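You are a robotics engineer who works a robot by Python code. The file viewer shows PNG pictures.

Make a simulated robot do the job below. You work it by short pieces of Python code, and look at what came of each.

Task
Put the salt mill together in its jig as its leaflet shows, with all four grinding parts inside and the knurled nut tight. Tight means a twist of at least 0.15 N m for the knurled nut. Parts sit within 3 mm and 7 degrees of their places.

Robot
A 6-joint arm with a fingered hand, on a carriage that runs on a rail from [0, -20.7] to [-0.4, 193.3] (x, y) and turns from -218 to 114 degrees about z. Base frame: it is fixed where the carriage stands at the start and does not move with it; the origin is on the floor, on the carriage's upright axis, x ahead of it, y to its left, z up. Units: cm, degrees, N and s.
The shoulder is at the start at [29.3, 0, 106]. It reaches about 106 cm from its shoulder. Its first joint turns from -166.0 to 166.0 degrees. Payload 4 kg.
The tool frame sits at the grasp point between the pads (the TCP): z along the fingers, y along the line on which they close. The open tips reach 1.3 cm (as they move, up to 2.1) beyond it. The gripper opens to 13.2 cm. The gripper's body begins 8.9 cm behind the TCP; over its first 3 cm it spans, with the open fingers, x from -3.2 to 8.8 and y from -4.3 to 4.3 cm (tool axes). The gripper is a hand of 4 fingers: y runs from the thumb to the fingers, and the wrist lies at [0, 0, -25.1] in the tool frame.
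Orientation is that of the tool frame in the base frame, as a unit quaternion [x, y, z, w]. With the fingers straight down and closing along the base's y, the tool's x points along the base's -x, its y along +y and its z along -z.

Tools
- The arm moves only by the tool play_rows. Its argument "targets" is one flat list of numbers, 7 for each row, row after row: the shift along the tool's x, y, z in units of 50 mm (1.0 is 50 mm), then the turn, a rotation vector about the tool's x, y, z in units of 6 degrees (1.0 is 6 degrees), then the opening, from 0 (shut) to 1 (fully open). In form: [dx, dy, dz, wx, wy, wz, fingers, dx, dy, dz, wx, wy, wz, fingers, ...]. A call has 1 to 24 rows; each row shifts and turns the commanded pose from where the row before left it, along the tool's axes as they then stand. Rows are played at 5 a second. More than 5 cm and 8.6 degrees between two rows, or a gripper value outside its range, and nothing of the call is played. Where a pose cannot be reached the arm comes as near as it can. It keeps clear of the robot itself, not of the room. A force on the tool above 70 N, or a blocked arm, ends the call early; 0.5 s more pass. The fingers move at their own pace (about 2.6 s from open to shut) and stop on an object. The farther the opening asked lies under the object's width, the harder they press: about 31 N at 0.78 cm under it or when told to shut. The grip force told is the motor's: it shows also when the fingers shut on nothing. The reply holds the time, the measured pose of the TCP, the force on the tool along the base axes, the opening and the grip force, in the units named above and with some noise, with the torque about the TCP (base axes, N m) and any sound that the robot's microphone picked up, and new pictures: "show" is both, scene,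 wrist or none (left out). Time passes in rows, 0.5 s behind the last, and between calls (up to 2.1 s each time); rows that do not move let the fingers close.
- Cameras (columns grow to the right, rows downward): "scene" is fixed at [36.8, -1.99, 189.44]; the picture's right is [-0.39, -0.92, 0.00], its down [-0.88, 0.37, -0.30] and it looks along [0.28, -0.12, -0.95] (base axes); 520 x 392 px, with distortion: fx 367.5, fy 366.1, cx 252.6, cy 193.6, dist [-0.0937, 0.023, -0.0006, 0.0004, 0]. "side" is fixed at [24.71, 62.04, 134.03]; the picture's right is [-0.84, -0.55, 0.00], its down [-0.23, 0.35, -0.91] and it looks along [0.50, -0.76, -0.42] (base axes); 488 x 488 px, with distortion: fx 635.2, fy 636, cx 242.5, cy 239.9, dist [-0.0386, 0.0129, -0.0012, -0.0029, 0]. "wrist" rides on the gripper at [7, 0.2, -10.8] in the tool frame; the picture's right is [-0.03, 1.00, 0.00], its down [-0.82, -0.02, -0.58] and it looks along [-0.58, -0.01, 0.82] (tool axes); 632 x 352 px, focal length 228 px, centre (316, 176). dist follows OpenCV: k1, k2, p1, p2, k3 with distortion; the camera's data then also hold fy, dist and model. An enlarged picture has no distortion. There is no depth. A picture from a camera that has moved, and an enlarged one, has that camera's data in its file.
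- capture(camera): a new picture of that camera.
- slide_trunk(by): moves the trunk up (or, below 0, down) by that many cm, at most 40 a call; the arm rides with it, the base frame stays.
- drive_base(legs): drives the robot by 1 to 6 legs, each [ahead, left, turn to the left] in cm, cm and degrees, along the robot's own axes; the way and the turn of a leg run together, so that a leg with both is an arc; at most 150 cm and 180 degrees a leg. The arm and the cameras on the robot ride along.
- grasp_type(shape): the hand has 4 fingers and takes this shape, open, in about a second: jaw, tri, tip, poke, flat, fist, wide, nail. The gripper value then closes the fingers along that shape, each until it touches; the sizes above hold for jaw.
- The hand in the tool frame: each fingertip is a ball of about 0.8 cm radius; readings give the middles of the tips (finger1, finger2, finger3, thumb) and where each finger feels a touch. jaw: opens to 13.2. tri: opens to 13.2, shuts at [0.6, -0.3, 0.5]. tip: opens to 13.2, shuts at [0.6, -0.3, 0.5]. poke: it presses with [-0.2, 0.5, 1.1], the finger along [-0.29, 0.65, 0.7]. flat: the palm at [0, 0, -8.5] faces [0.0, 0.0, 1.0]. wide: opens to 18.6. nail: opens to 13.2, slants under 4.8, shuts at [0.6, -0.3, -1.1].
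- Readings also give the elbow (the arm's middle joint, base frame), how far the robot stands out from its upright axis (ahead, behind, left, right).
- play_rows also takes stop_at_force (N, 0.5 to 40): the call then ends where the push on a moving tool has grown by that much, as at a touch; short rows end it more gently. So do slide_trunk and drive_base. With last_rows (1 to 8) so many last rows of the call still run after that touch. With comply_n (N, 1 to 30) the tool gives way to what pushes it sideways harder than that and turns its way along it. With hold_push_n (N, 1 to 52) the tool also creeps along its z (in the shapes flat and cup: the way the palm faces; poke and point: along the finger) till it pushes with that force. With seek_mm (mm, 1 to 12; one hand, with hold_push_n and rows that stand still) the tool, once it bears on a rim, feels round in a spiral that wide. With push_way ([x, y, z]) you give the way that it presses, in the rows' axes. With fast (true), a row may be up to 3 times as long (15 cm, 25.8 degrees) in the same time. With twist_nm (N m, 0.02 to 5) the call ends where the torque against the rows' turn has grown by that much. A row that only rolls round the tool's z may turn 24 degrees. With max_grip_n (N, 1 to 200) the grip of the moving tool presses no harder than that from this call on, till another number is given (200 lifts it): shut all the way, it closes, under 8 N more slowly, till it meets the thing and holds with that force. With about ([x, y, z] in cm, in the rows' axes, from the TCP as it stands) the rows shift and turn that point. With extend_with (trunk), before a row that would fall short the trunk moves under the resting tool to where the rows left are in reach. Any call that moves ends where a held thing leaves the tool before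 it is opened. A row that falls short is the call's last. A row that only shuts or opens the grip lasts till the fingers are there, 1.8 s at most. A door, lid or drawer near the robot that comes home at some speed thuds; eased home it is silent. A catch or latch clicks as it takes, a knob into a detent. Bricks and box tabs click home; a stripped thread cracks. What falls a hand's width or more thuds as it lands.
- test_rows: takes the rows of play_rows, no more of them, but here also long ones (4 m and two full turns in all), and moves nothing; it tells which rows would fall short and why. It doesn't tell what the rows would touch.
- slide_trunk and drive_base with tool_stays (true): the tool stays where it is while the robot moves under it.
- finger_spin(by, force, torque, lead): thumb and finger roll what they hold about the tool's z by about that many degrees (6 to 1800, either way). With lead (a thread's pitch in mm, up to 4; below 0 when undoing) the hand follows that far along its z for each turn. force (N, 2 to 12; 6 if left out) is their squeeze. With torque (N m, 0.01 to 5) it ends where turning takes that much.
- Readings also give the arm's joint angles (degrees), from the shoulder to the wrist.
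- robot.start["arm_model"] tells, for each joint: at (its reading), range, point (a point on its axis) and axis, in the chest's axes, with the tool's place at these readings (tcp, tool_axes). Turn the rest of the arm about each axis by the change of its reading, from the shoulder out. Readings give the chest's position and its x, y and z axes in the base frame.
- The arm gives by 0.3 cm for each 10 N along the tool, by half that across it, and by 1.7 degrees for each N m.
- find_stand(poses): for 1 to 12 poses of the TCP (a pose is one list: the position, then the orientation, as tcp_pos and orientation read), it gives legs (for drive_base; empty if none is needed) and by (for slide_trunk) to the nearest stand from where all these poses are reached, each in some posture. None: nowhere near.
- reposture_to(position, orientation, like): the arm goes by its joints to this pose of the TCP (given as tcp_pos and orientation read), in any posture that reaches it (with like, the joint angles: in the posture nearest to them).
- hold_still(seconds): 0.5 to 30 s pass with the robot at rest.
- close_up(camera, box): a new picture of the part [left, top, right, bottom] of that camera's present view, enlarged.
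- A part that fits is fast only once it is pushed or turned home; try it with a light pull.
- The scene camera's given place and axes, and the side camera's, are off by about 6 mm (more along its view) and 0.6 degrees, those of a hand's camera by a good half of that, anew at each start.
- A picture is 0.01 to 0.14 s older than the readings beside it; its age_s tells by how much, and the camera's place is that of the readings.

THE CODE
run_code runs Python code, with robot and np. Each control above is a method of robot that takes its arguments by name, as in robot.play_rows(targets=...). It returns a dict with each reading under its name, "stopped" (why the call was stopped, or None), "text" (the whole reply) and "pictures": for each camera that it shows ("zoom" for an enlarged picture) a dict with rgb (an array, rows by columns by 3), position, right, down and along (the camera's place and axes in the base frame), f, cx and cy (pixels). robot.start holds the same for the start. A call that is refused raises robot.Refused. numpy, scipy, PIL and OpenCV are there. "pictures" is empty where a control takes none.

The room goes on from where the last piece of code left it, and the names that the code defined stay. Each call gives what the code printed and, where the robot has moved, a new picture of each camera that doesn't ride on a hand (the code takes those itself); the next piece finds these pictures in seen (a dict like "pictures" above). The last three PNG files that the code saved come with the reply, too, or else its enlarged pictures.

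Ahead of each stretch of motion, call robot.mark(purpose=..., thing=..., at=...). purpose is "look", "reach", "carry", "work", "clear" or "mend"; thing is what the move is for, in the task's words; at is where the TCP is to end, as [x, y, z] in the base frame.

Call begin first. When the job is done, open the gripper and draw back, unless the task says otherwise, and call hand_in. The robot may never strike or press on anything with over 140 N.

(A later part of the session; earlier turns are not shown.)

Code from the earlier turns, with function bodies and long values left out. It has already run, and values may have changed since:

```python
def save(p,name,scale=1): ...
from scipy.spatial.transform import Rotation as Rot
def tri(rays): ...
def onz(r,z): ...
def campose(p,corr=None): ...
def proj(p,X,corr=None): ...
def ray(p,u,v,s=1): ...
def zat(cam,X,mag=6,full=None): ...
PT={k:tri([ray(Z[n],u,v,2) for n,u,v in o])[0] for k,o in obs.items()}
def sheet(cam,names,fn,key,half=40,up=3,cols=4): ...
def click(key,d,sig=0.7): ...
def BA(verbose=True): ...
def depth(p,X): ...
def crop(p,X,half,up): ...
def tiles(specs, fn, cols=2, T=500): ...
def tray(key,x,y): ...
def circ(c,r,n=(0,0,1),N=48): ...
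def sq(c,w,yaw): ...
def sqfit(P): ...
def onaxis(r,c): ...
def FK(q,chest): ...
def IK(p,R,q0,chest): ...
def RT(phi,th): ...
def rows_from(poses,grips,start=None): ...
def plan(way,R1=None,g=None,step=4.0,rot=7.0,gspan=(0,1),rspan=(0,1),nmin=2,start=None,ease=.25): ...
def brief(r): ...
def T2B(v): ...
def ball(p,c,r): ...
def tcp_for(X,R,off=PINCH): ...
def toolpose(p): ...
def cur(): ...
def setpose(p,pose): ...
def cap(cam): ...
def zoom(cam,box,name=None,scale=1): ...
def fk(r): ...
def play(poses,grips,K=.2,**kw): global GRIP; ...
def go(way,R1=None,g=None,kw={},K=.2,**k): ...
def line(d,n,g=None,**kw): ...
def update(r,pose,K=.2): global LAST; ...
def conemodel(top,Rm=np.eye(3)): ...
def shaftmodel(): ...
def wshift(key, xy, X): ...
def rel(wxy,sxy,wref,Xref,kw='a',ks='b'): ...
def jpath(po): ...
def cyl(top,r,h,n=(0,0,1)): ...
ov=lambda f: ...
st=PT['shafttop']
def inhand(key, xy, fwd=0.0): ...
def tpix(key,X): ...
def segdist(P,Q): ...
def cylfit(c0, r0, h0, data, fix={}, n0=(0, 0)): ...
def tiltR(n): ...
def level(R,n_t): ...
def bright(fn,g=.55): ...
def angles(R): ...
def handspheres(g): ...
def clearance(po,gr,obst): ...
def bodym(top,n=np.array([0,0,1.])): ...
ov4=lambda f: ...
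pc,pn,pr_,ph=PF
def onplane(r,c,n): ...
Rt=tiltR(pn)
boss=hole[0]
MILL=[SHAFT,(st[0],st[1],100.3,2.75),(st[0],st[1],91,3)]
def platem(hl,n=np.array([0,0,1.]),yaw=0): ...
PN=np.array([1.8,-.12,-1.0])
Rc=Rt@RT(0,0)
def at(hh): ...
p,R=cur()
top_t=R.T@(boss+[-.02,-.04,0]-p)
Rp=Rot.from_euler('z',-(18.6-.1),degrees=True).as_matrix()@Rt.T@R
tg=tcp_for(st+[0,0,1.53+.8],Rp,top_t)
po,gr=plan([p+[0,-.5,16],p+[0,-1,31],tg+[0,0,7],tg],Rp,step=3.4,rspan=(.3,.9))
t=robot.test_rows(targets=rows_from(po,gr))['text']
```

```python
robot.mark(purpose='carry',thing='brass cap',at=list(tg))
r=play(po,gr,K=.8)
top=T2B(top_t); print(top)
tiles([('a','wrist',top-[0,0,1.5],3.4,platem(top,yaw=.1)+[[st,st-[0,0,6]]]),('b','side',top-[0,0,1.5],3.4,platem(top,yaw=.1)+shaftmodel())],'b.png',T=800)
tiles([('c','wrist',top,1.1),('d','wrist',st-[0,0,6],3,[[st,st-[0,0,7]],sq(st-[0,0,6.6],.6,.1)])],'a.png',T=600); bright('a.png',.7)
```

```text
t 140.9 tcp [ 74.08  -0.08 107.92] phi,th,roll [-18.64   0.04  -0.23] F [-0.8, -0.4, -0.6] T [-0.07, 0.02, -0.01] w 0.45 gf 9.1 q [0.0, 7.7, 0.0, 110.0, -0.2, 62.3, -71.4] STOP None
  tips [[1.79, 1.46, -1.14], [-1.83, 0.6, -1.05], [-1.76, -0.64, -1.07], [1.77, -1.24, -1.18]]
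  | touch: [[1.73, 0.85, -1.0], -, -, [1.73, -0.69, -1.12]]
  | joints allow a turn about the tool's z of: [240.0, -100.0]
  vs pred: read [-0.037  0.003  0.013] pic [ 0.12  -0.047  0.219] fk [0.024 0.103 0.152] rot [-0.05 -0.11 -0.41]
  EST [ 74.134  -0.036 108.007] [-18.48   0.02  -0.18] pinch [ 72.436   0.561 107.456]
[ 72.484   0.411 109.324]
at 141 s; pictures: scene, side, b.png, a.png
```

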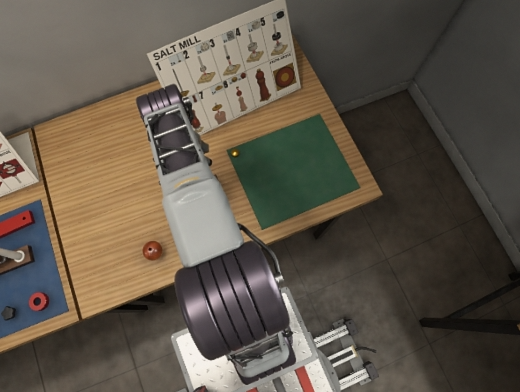

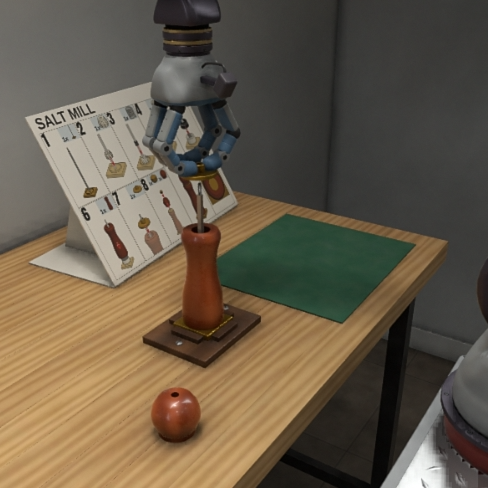

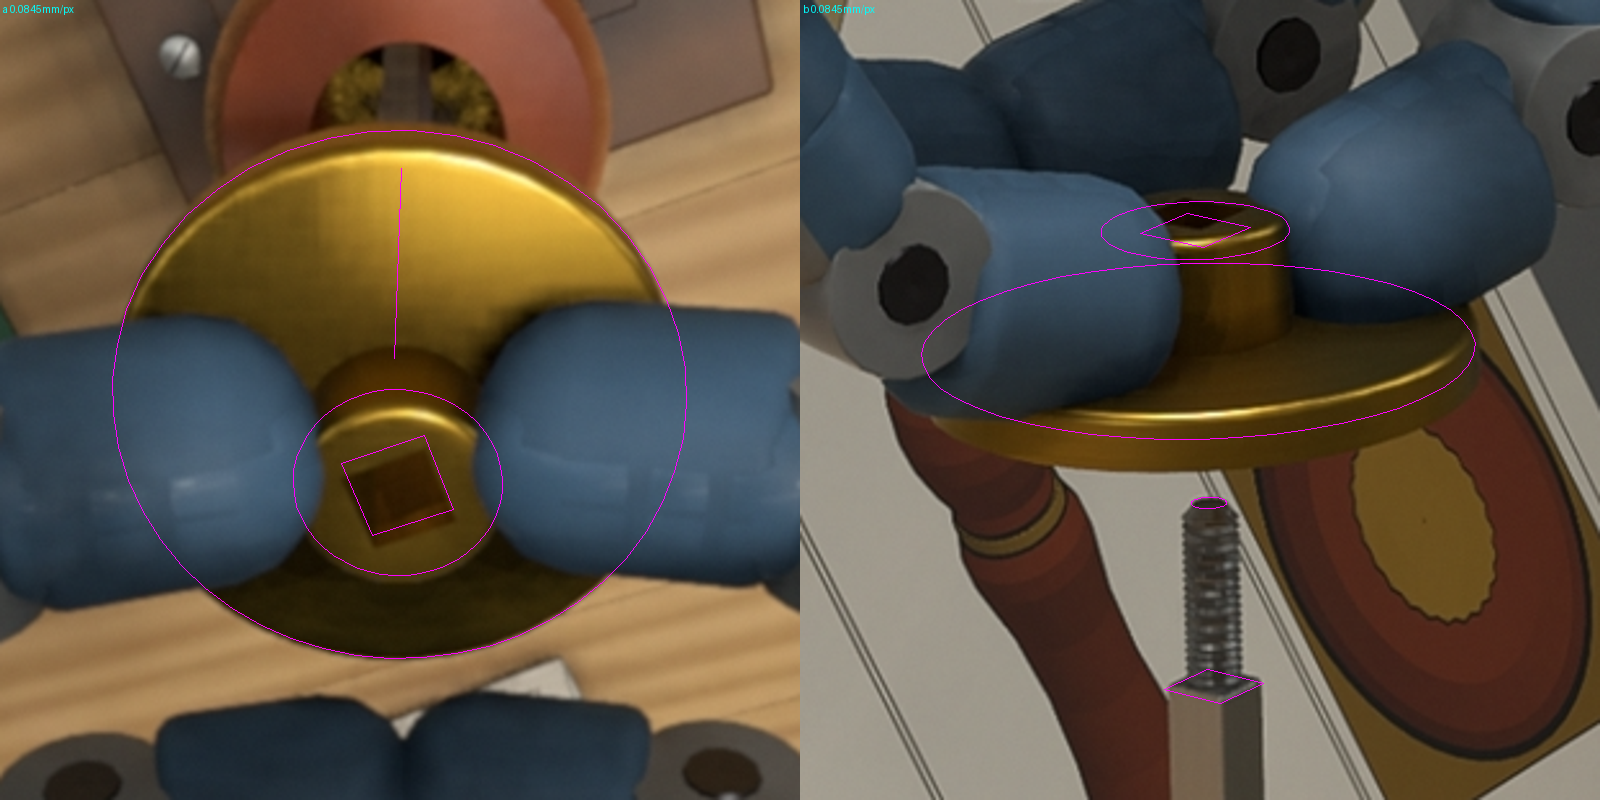

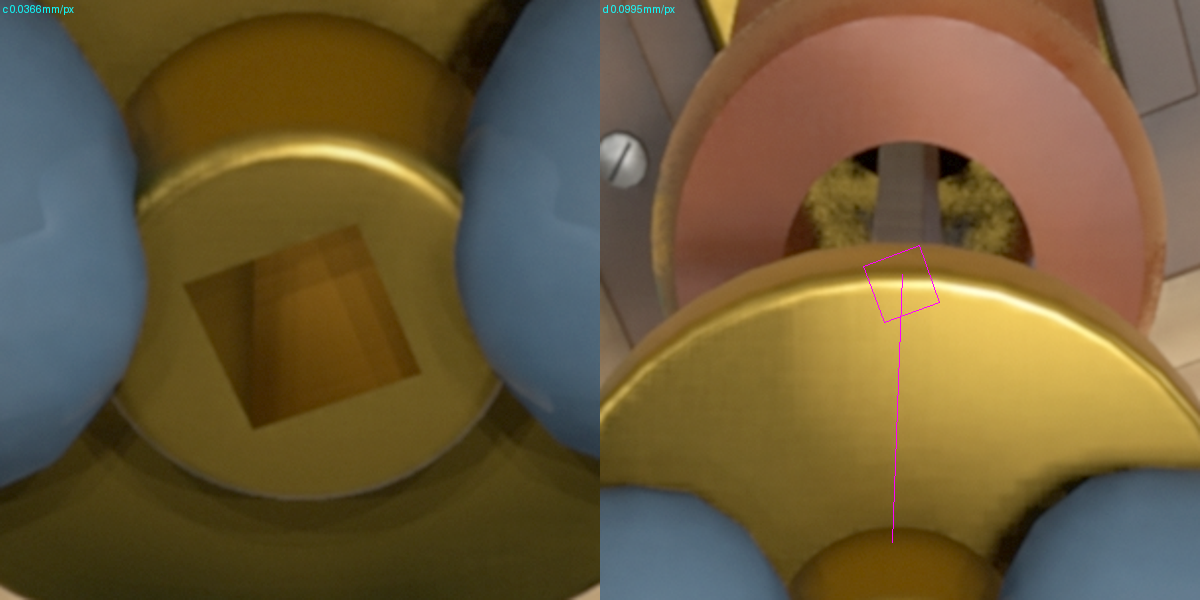

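```python
s=wshift('d',(906.5,274),st-[0,0,7]); print(s)
o,d=tray('c',302.5,327); X,e=tri([(o+s,d),tray('b',1196.5,215)]); print(X,e,X-st)
print(sqfit([onz(tray('c',*q),X[2]) for q in[(183,285),(358,223),(421,373),(254,430)]]))
PF2=cylfit(X-[0,0,1.04],2.3,.49,[('a','top',[(400,143),(250,180),(550,185),(135,300),(660,300),(400,659),(270,622),(540,620)]),('b','top',[(1476,340),(1180,420),(1050,414),(1350,400),(1420,380)]),('b','bot',[(1170,472),(1030,461),(1350,450),(1460,402)])],fix={5:(2.3,.02)})
```

```text
[-0.015 -0.043  0.001]
[ 72.511   0.362 109.444] [0.003, 0.003] [0.044 0.008 2.547]
(array([ 72.538,   0.408, 109.444]), np.float64(0.6622559925966126), np.float64(1.65055978419936))
top [ 72.505   0.389 108.329] tilt x,y deg [ 2.728 -1.151] r 2.311 h 0.422 rms 2.11
at 141 s; pictures: none, as the robot has not moved
```

```python
p,R=cur(); top_t=R.T@(X-p); nn=np.array([np.radians(1.9),np.radians(-.8),1]); nn/=np.linalg.norm(nn); n_t=R.T@nn
Rp=Rot.from_euler('z',-1.4,degrees=True).as_matrix()@tiltR(nn).T@R; print(angles(Rp))
def at(z): return tcp_for(np.r_[st[:2],z],Rp,top_t)
Rm=R@Rot.from_rotvec(.6*Rot.from_matrix(R.T@Rp).as_rotvec()).as_matrix()
po=[(p+(at(109.3)-p)*.6,Rm),(at(109.15),Rp)]+[(at(z),Rp) for z in(108.9,108.65,108.45,108.25,108.0,107.7,107.4,107.1)]
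robot.mark(purpose='carry',thing='brass cap',at=list(po[-1][0]))
r=play(po,[0]*len(po),K=.8,stop_at_force=2.0)
top=T2B(top_t); print(top)
tiles([('a','wrist',top,1.3,[circ(st,.15),circ(st-[0,0,.12],.25)]),('b','side',top-[0,0,1.5],3.0,shaftmodel())],'b.png',T=800); bright('b.png',.7)
```

```text
[-19.88   2.07  -0.33]
t 143.4 tcp [ 74.3   -0.22 105.75] phi,th,roll [-19.92   2.11  -0.09] F [-1.5, -0.6, 0.1] T [0.01, -0.01, -0.01] w 0.42 gf 9.1 q [-0.1, 7.9, 0.0, 113.6, -1.1, 56.5, -69.4] STOP None
  tips [[1.79, 1.46, -1.14], [-1.83, 0.6, -1.05], [-1.76, -0.64, -1.07], [1.77, -1.24, -1.18]]
  | touch: [[1.68, 0.82, -1.01], -, -, [1.75, -0.69, -1.07]]
  | joints allow a turn about the tool's z of: [240.0, -100.0]
  vs pred: read [ 0.174 -0.116  0.027] pic [-0.123 -0.233 -0.112] fk [ 0.039 -0.122  0.021] rot [ 0.13 -0.14 -0.06]
  EST [ 74.168  -0.212 105.727] [-19.94   2.14  -0.2 ] pinch [ 72.506   0.42  105.11 ]
[ 72.507   0.245 107.102]
at 143 s; pictures: scene, side, b.png
```

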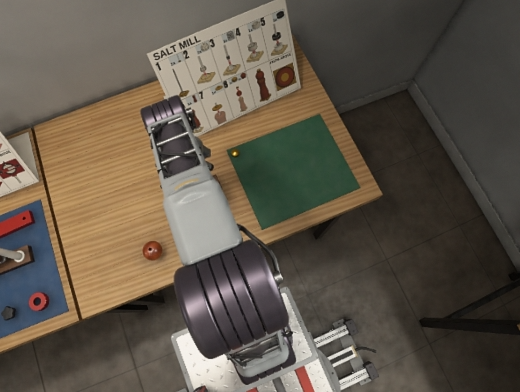

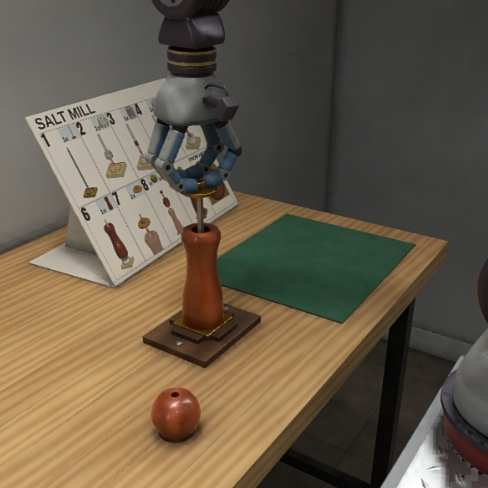

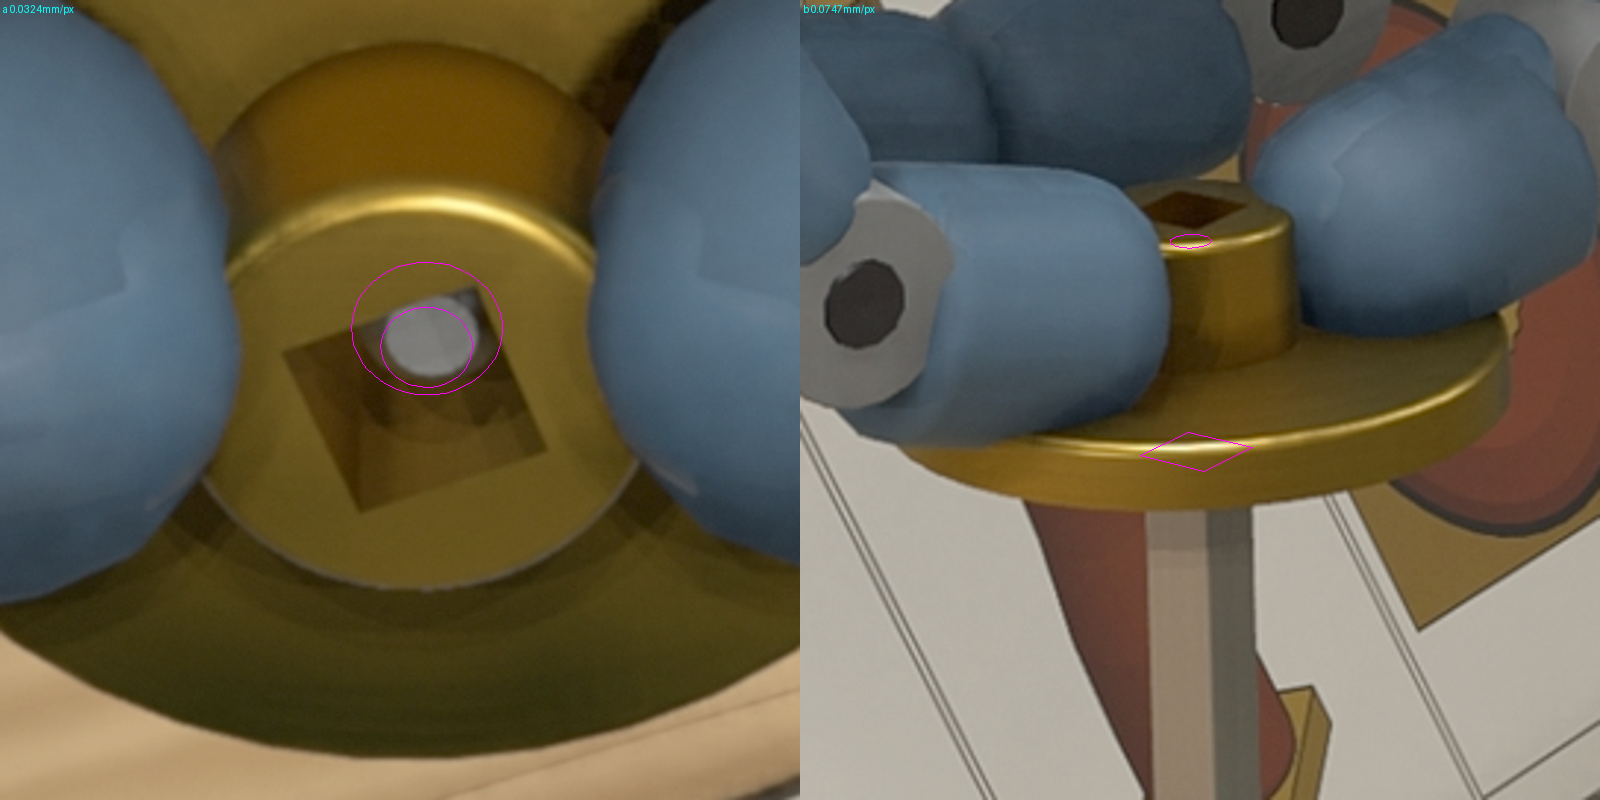

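```python
p,R=cur(); d=np.array([-.05,.065,0])
zs=[-.05,-.15,-.27,-.39,-.51,-.63,-.78,-1.0,-1.4,-1.9,-2.4,-2.9,-3.4,-3.9,-4.4,-4.8,-5.0,-5.15,-5.27,-5.39,-5.51,-5.63,-5.75]
po=[(p+d+[0,0,z],R) for z in zs]
robot.mark(purpose='carry',thing='brass cap',at=list(p+d+[0,0,-5.35]))
r=play(po,[0]*len(po),K=.8,stop_at_force=3.0)
top=T2B(top_t); print(top)
tiles([('a','wrist',top,3),('b','side',top-[0,0,.5],4.0,shaftmodel())],'b.png',T=800); bright('b.png',.7)
```

```text
t 148.2 tcp [ 74.22  -0.14 100.46] phi,th,roll [-19.92   2.11  -0.09] F [0.3, -0.4, 0.7] T [0.02, 0.0, -0.03] w 0.42 gf 9.2 q [-0.3, 11.5, 0.0, 118.1, -1.1, 48.4, -69.1] STOP stopped in row 21: the force on the tool changed by as much as was asked; the commanded pose now lies on the row's line, as far along as the tool got
  tips [[1.79, 1.46, -1.14], [-1.83, 0.6, -1.05], [-1.76, -0.64, -1.07], [1.77, -1.24, -1.18]]
  | touch: [[1.66, 0.85, -0.96], -, -, [1.72, -0.7, -1.05]]
  | joints allow a turn about the tool's z of: [240.0, -100.0]
  | stopped in row 21: the force on the tool changed by as much as was asked; the commanded pose now lies on the row's line, as far along as the tool got
  vs pred: read [ 0.071 -0.073  0.043] pic [-0.008 -0.045  0.018] fk [-0.027  0.038 -0.021] rot [0. 0. 0.]
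  EST [ 74.149  -0.067 100.417] [-19.91   2.15  -0.1 ] pinch [72.487  0.566 99.8  ]
[ 72.486   0.387 101.791]
at 148 s; pictures: scene, side, b.png
```

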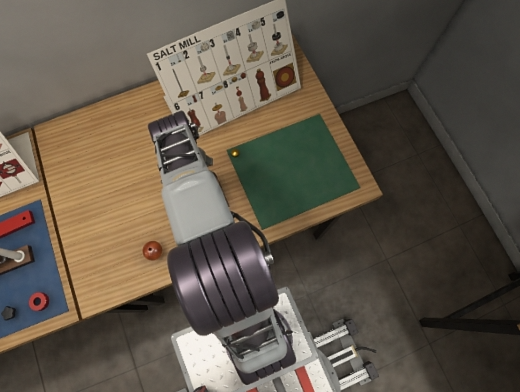

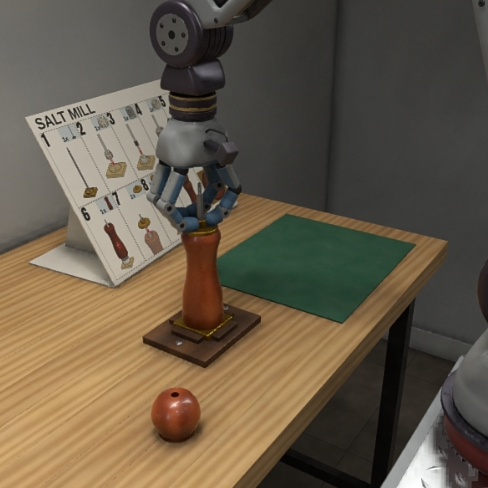

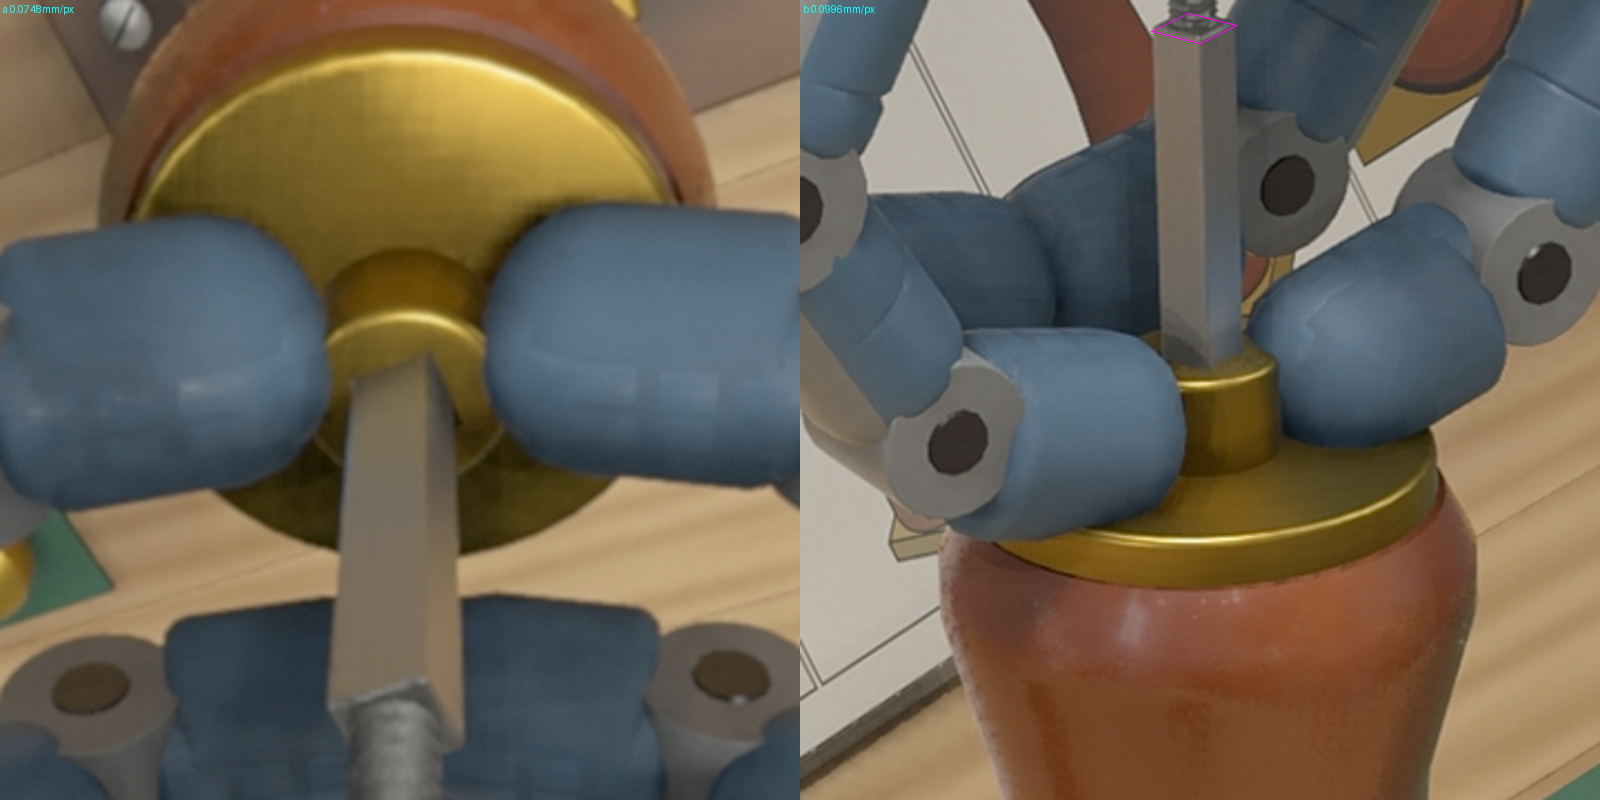

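```python
kn=PT['knob']; print(kn)
p,R=cur()
robot.mark(purpose='clear',thing='brass cap',at=list(p+[0,0,10]))
r=play([(p+[0,0,.08],R)],[.22],K=.3)
p,R=cur(); Rk=RT(10,0); tg=kn+[0,0,6.5]
po,gr=plan([p+[0,0,12],p+[0,0,16],[63,19,116],tg],Rk,step=3.4,rspan=(.25,.9))
print(np.array([a for a,b in po]).round(1).tolist()); print(clearance(po,gr,MILL))
t=robot.test_rows(targets=rows_from(po,gr))['text']; print(t); assert t.startswith('every')
tiles([('kd','side',kn-[0,0,2.5],3.5,[[kn,kn-[0,0,5]]]+[[kn-[0,0,z]] for z in range(6)])],'b.png',cols=1,T=800)
```

```text
[62.707 18.557 89.08 ]
t 149.8 tcp [ 74.25  -0.24 100.59] phi,th,roll [-19.92   2.11  -0.09] F [-1.0, 0.1, 0.4] T [-0.01, 0.01, -0.02] w 2.9 gf 0.0 q [-0.3, 11.4, 0.0, 118.0, -1.2, 48.6, -69.1] STOP None
  tips [[1.74, 2.4, -1.07], [-1.79, 2.16, -1.15], [-1.81, -2.3, -1.13], [1.84, -2.25, -1.1]]
  | joints allow a turn about the tool's z of: [240.0, -100.0]
  vs pred: read [ 0.101 -0.173  0.093] pic [-0.06  -0.132 -0.101] fk [-0.025  0.004  0.032] rot [-0.05  0.01  0.04]
  EST [ 74.149  -0.084 100.506] [-19.9    2.16  -0.12] pinch [72.487  0.548 99.889]
[[74.1, -0.1, 101.2], [74.1, -0.1, 102.8], [74.1, 0.0, 105.2], [73.8, 0.5, 108.3], [73.0, 1.8, 111.2], [71.6, 4.2, 112.8], [69.9, 7.0, 113.0], [68.3, 9.8, 112.3], [66.8, 12.3, 110.8], [65.5, 14.5, 108.8], [64.4, 16.2, 106.2], [63.5, 17.5, 103.3], [63.0, 18.2, 100.2], [62.8, 18.5, 97.9], [62.7, 18.6, 96.3], [62.7, 18.6, 95.6]]
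[-1.1, -0.3, 0.5, 0.3, 1.1, 3.3, 4.7, 6.2, 8.0, 9.3, 10.4, 11.7, 11.5, 11.5, 11.6, 11.7]
every row is in reach
fingertips at the last pose, as now bent (base frame): [[60.5, 20.5, 96.7], [64.1, 20.9, 96.7], [64.9, 16.5, 96.7], [61.3, 15.8, 96.7]]
at 150 s; pictures: scene, side, b.png
```

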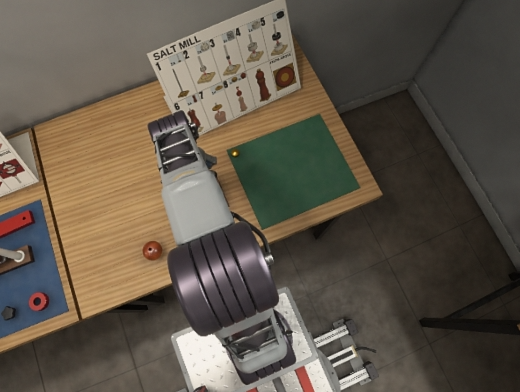

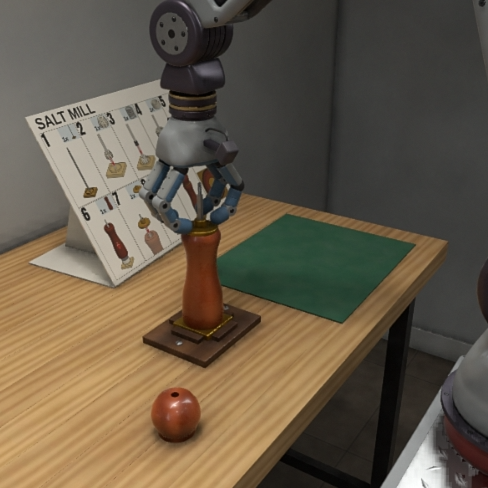

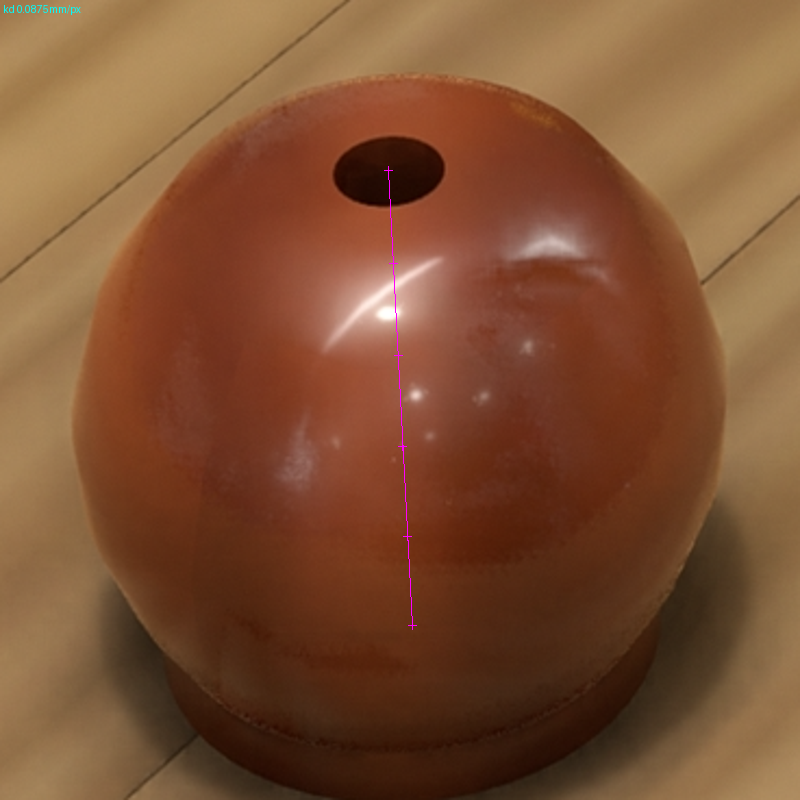

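```python
robot.mark(purpose='reach',thing='wooden knob',at=list(kn+[0,0,-2.15]))
r=play(po,gr,K=.8)
p,R=cur()
r=robot.grasp_type(shape='tip'); GRIP=1.0; brief(r); update(r,(p,R),K=.2)
def knobm(top,n=np.array([0,0,1.])): return [circ(top,.475,n),circ(top-2.5*n,2.85,n),circ(top-5.03*n,2.2,n)]
tiles([('a','wrist',kn-[0,0,2],4,knobm(kn))],'a.png',cols=1,T=600)
tiles([('c','side',st-[0,0,4],4.5,shaftmodel()),('d','scene',st-[0,0,4],4.5,shaftmodel())],'b.png',T=700)
```

```text
t 153.4 tcp [62.79 18.51 95.59] phi,th,roll [ 9.87 -0.12 -0.1 ] F [0.6, -0.3, 0.4] T [-0.02, -0.02, 0.0] w 2.97 gf 0.0 q [-28.9, 9.4, 0.0, 130.4, 0.0, 40.3, -71.0] STOP None
  tips [[1.89, 2.31, -1.01], [-1.79, 2.16, -1.15], [-1.81, -2.3, -1.13], [1.84, -2.25, -1.1]]
  | joints allow a turn about the tool's z of: [240.0, -100.0]
  vs pred: read [ 0.083 -0.047  0.01 ] pic [-0.014 -0.132 -0.185] fk [ 0.038 -0.024 -0.026] rot [-0.07  0.09 -0.13]
  EST [62.741 18.523 95.551] [ 9.9  -0.08 -0.04] pinch [60.962 18.242 95.003]
t 154.3 tcp [62.79 18.52 95.6 ] phi,th,roll [ 9.87 -0.12 -0.1 ] F [-0.3, 0.5, 0.4] T [0.02, -0.02, -0.03] w 12.62 gf 0.1 q [-28.9, 9.4, 0.0, 130.5, 0.0, 40.3, -70.9] STOP None
  tips [[1.83, 7.34, 0.51], [-1.82, 7.28, 0.51], [-1.83, -7.25, 0.49], [1.75, -7.27, 0.48]]
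  vs pred: read [ 0.049 -0.003  0.049] pic [-0.053 -0.086 -0.142] fk [-0.075 -0.032 -0.044] rot [-0.04  0.07 -0.09]
  EST [62.733 18.516 95.544] [ 9.88 -0.1  -0.05] pinch [60.954 18.236 94.997]
at 154 s; pictures: scene, side, a.png, b.png
```

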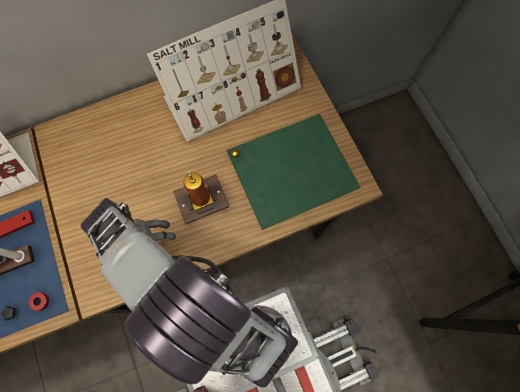

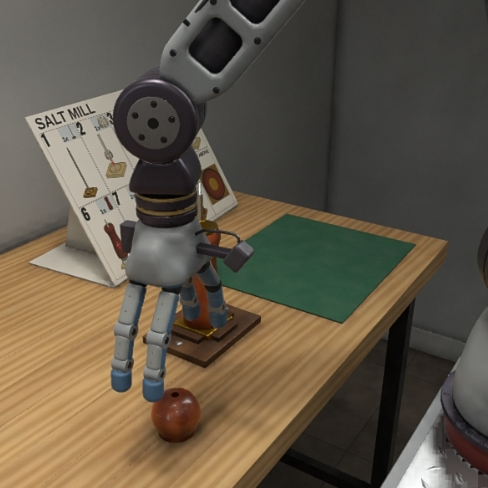

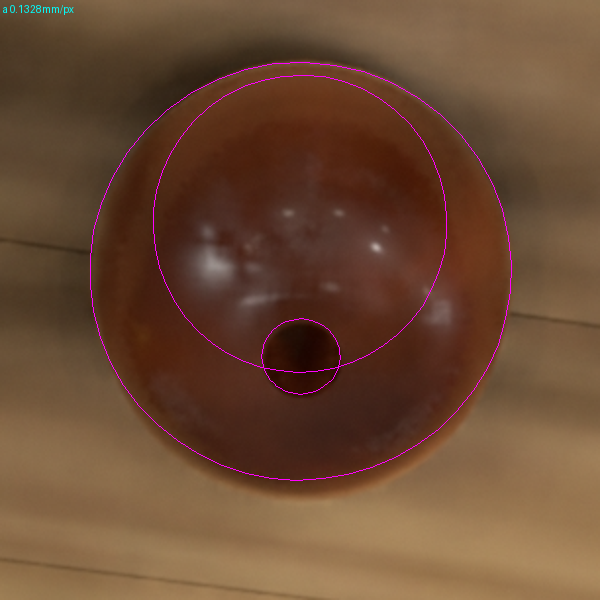

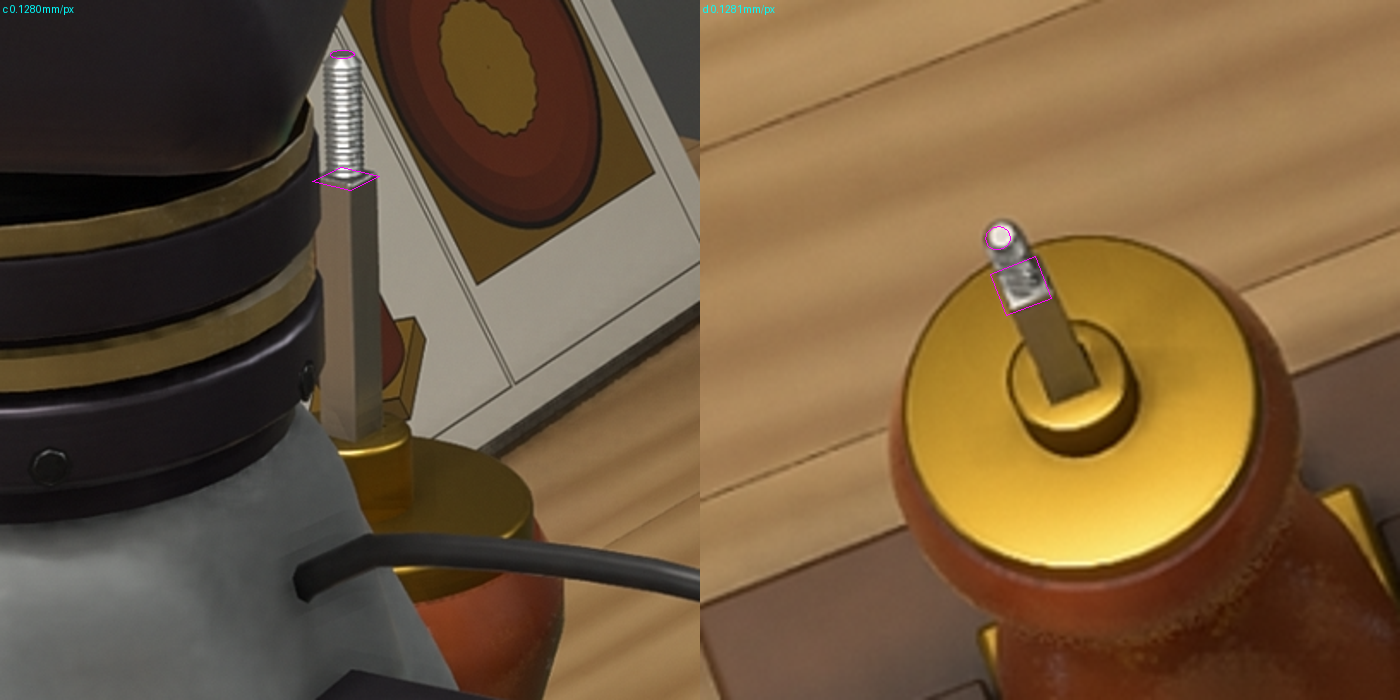

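```python
tg=tcp_for(kn+[0,0,-2.55],Rk,np.array([0,-.12,.45]))
robot.mark(purpose='reach',thing='wooden knob',at=list(tg))
po,gr=plan([tg],Rk,g=.47,step=1.5)
po+=[po[-1]]*6; gr+=[0]*6
r=play(po,gr,K=.8,max_grip_n=12)
tiles([('a','wrist',kn-[0,0,2],4.5,knobm(kn)),('b','side',kn-[0,0,2],4.5,knobm(kn))],'b.png',T=700)
```

```text
t 158.7 tcp [62.63 18.76 86.95] phi,th,roll [ 9.87 -0.12 -0.1 ] F [-0.1, 0.8, 0.3] T [-0.02, 0.01, 0.02] w 3.9 gf 8.3 q [-29.3, 19.8, 0.0, 134.3, 0.0, 26.0, -70.6] STOP None
  tips [[1.84, 2.62, 0.45], [-1.74, 2.78, 0.54], [-1.78, -3.0, 0.48], [1.79, -2.7, 0.43]]
  | mean force: [-0.06, -0.07, 0.13]
  | touch: [[1.7, 2.1, 0.44], [-1.47, 2.33, 0.42], [-1.64, -2.51, 0.48], [1.49, -2.21, 0.51]]
  | joints allow a turn about the tool's z of: [240.0, -100.0]
  vs pred: read [-0.057  0.085 -0.03 ] pic [-0.067 -0.06  -0.028] fk [-0.112  0.068 -0.005] rot [-0.08  0.1  -0.13]
  EST [62.613 18.72  86.968] [ 9.9  -0.09 -0.05] pinch [60.834 18.44  86.421]
at 159 s; pictures: scene, side, b.png
```

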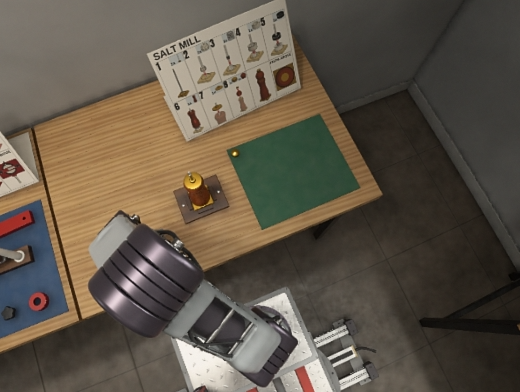

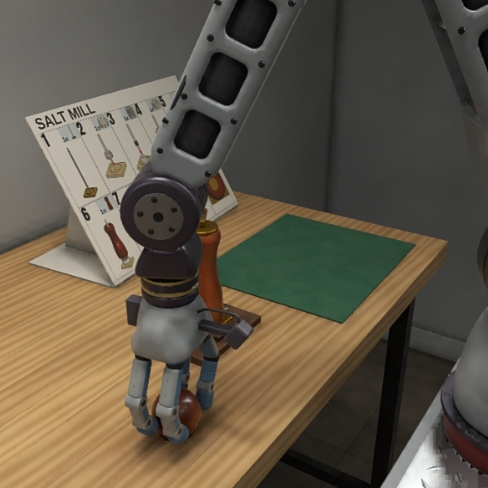

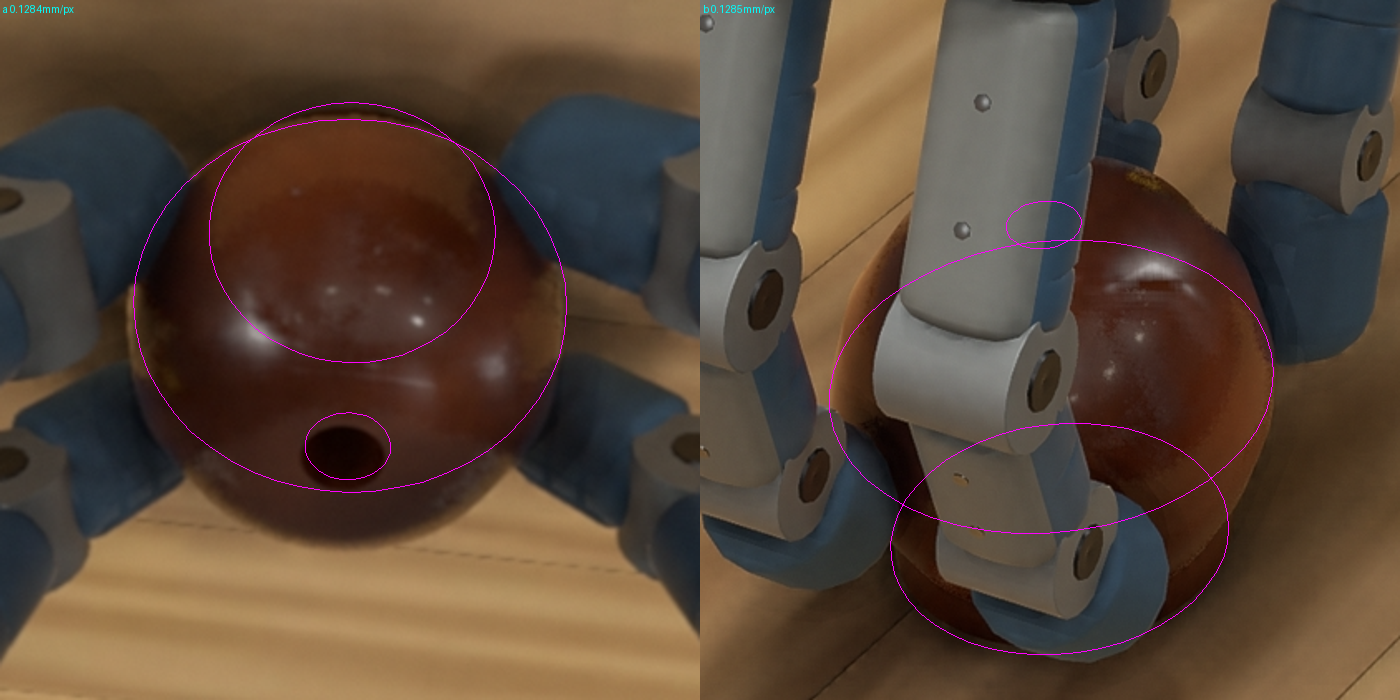

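```python
p,R=cur(); top_t=R.T@(kn-p); n_t=R.T@[0,0,1.]; print(top_t)
Rp=level(RT(10,0),n_t); tg=tcp_for(st+[0,0,5.03+.8],Rp,top_t)
po,gr=plan([p+[0,0,16],p+[1,-2,30],tg+[0,0,7],tg],Rp,step=3.4)
print(np.array([a+b@top_t-[0,0,5] for a,b in po]).round(1).tolist()); print(clearance(po,gr,MILL))
t=robot.test_rows(targets=rows_from(po,gr))['text']; print(t); assert t.startswith('every')
robot.mark(purpose='carry',thing='wooden knob',at=list(tg))
r=play(po,gr,K=.8)
top=T2B(top_t); print(top)
capm=[circ(st*[1,1,0]+[0,0,100.76],2.33)]
tiles([('a','wrist',top-[0,0,4],4.5,knobm(top)+capm),('b','side',top-[0,0,3.6],4.5,knobm(top)+shaftmodel())],'b.png',T=800); bright('b.png',.7)
```

```text
[-0.062 -0.179 -2.111]
[[62.7, 18.6, 84.8], [62.7, 18.5, 86.4], [62.8, 18.5, 88.8], [62.9, 18.3, 92.0], [63.1, 17.9, 95.3], [63.4, 17.2, 98.5], [63.9, 16.3, 101.7], [64.6, 15.0, 104.6], [65.5, 13.2, 107.2], [66.7, 11.0, 109.4], [68.1, 8.4, 110.9], [69.6, 5.6, 111.6], [71.1, 2.8, 111.1], [72.1, 1.0, 109.9], [72.4, 0.4, 108.5], [72.5, 0.4, 107.7]]
[12.7, 12.7, 12.7, 12.6, 12.2, 12.0, 12.0, 11.6, 10.8, 10.1, 8.9, 7.3, 5.7, 4.3, 3.0, 2.4]
every row is in reach
fingertips at the last pose, as now bent (base frame): [[70.2, 2.6, 110.1], [73.7, 3.5, 110.1], [74.8, -2.2, 110.1], [71.2, -2.6, 110.1]]
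t 162.4 tcp [ 72.49   0.28 110.41] phi,th,roll [10.21 -0.11  0.01] F [-0.2, 0.1, -0.9] T [0.04, 0.05, 0.01] w 3.91 gf 11.9 q [-0.4, 4.3, 0.0, 110.2, 0.0, 65.4, -99.8] STOP None
  tips [[1.81, 2.49, 0.54], [-1.78, 2.67, 0.51], [-1.81, -2.92, 0.52], [1.9, -2.64, 0.47]]
  | touch: [[1.64, 2.16, 0.5], [-1.58, 2.34, 0.42], [-1.63, -2.53, 0.51], [1.56, -2.24, 0.41]]
  | joints allow a turn about the tool's z of: [270.0, -70.0]
  vs pred: read [ 0.118 -0.236 -0.206] pic [ 0.032 -0.197 -0.135] fk [ 0.068 -0.123 -0.074] rot [ 0.06 -0.12  0.19]
  EST [ 72.433   0.388 110.524] [10.15  0.02 -0.02] pinch [ 70.656   0.1   109.973]
[ 72.524   0.223 112.635]
at 162 s; pictures: scene, side, b.png
```

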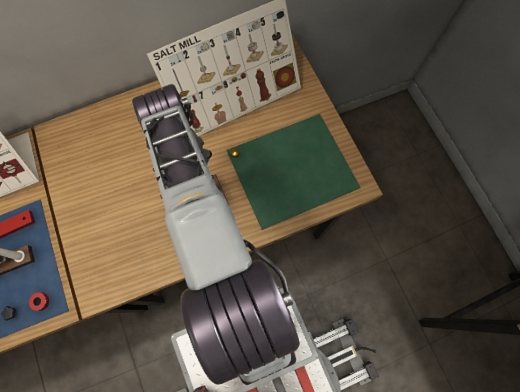

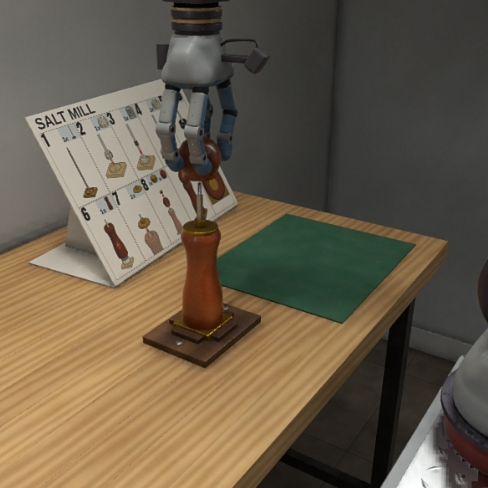

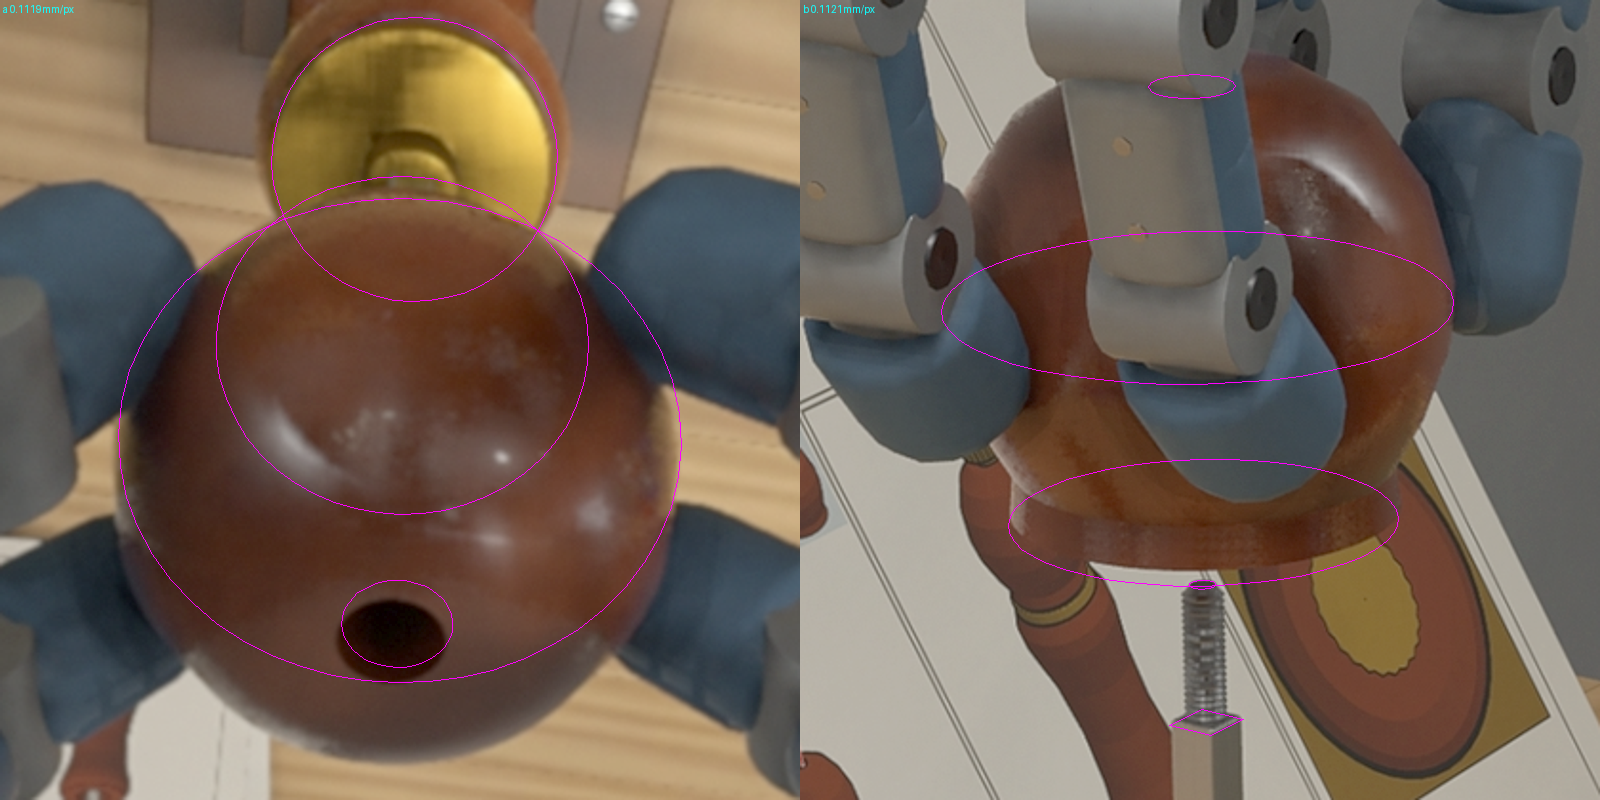

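```python
p,R=cur(); top_t=R.T@(np.array([72.567,.213,112.78])-p); d=np.array([-.10,.14,0])
zs=[-.1,-.4,-.8,-1.3,-1.7,-2.0,-2.4,-2.8,-3.1]
po=[(p+d*(.7 if i==0 else 1)+[0,0,z],R) for i,z in enumerate(zs)]
robot.mark(purpose='carry',thing='wooden knob',at=list(po[-1][0]))
r=play(po,[0]*len(po),K=.8,stop_at_force=2.5)
top=T2B(top_t); print(top)
tiles([('a','wrist',top-[0,0,4],4.5,knobm(top)+capm),('b','side',top-[0,0,5.5],4.,knobm(top)+shaftmodel()+[[st,st-[0,0,5]]])],'b.png',T=800); bright('b.png',.7)
```

```text
t 164.7 tcp [ 72.39   0.57 107.54] phi,th,roll [10.21 -0.11  0.01] F [-0.2, 0.2, -0.2] T [-0.01, 0.04, -0.02] w 3.85 gf 11.9 q [-0.7, 5.7, 0.0, 113.3, 0.0, 60.9, -99.5] STOP None
  tips [[1.81, 2.49, 0.54], [-1.78, 2.67, 0.51], [-1.81, -2.92, 0.52], [1.78, -2.58, 0.55]]
  | touch: [[1.59, 2.08, 0.53], [-1.64, 2.29, 0.42], [-1.51, -2.5, 0.42], [1.49, -2.17, 0.46]]
  | joints allow a turn about the tool's z of: [270.0, -70.0]
  vs pred: read [0.057 0.042 0.116] pic [0.007 0.046 0.036] fk [0.07  0.091 0.152] rot [ 0.02 -0.    0.04]
  EST [ 72.38    0.586 107.527] [10.19  0.02 -0.  ] pinch [ 70.603   0.297 106.976]
[ 72.514   0.411 109.783]
at 165 s; pictures: scene, side, b.png
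```

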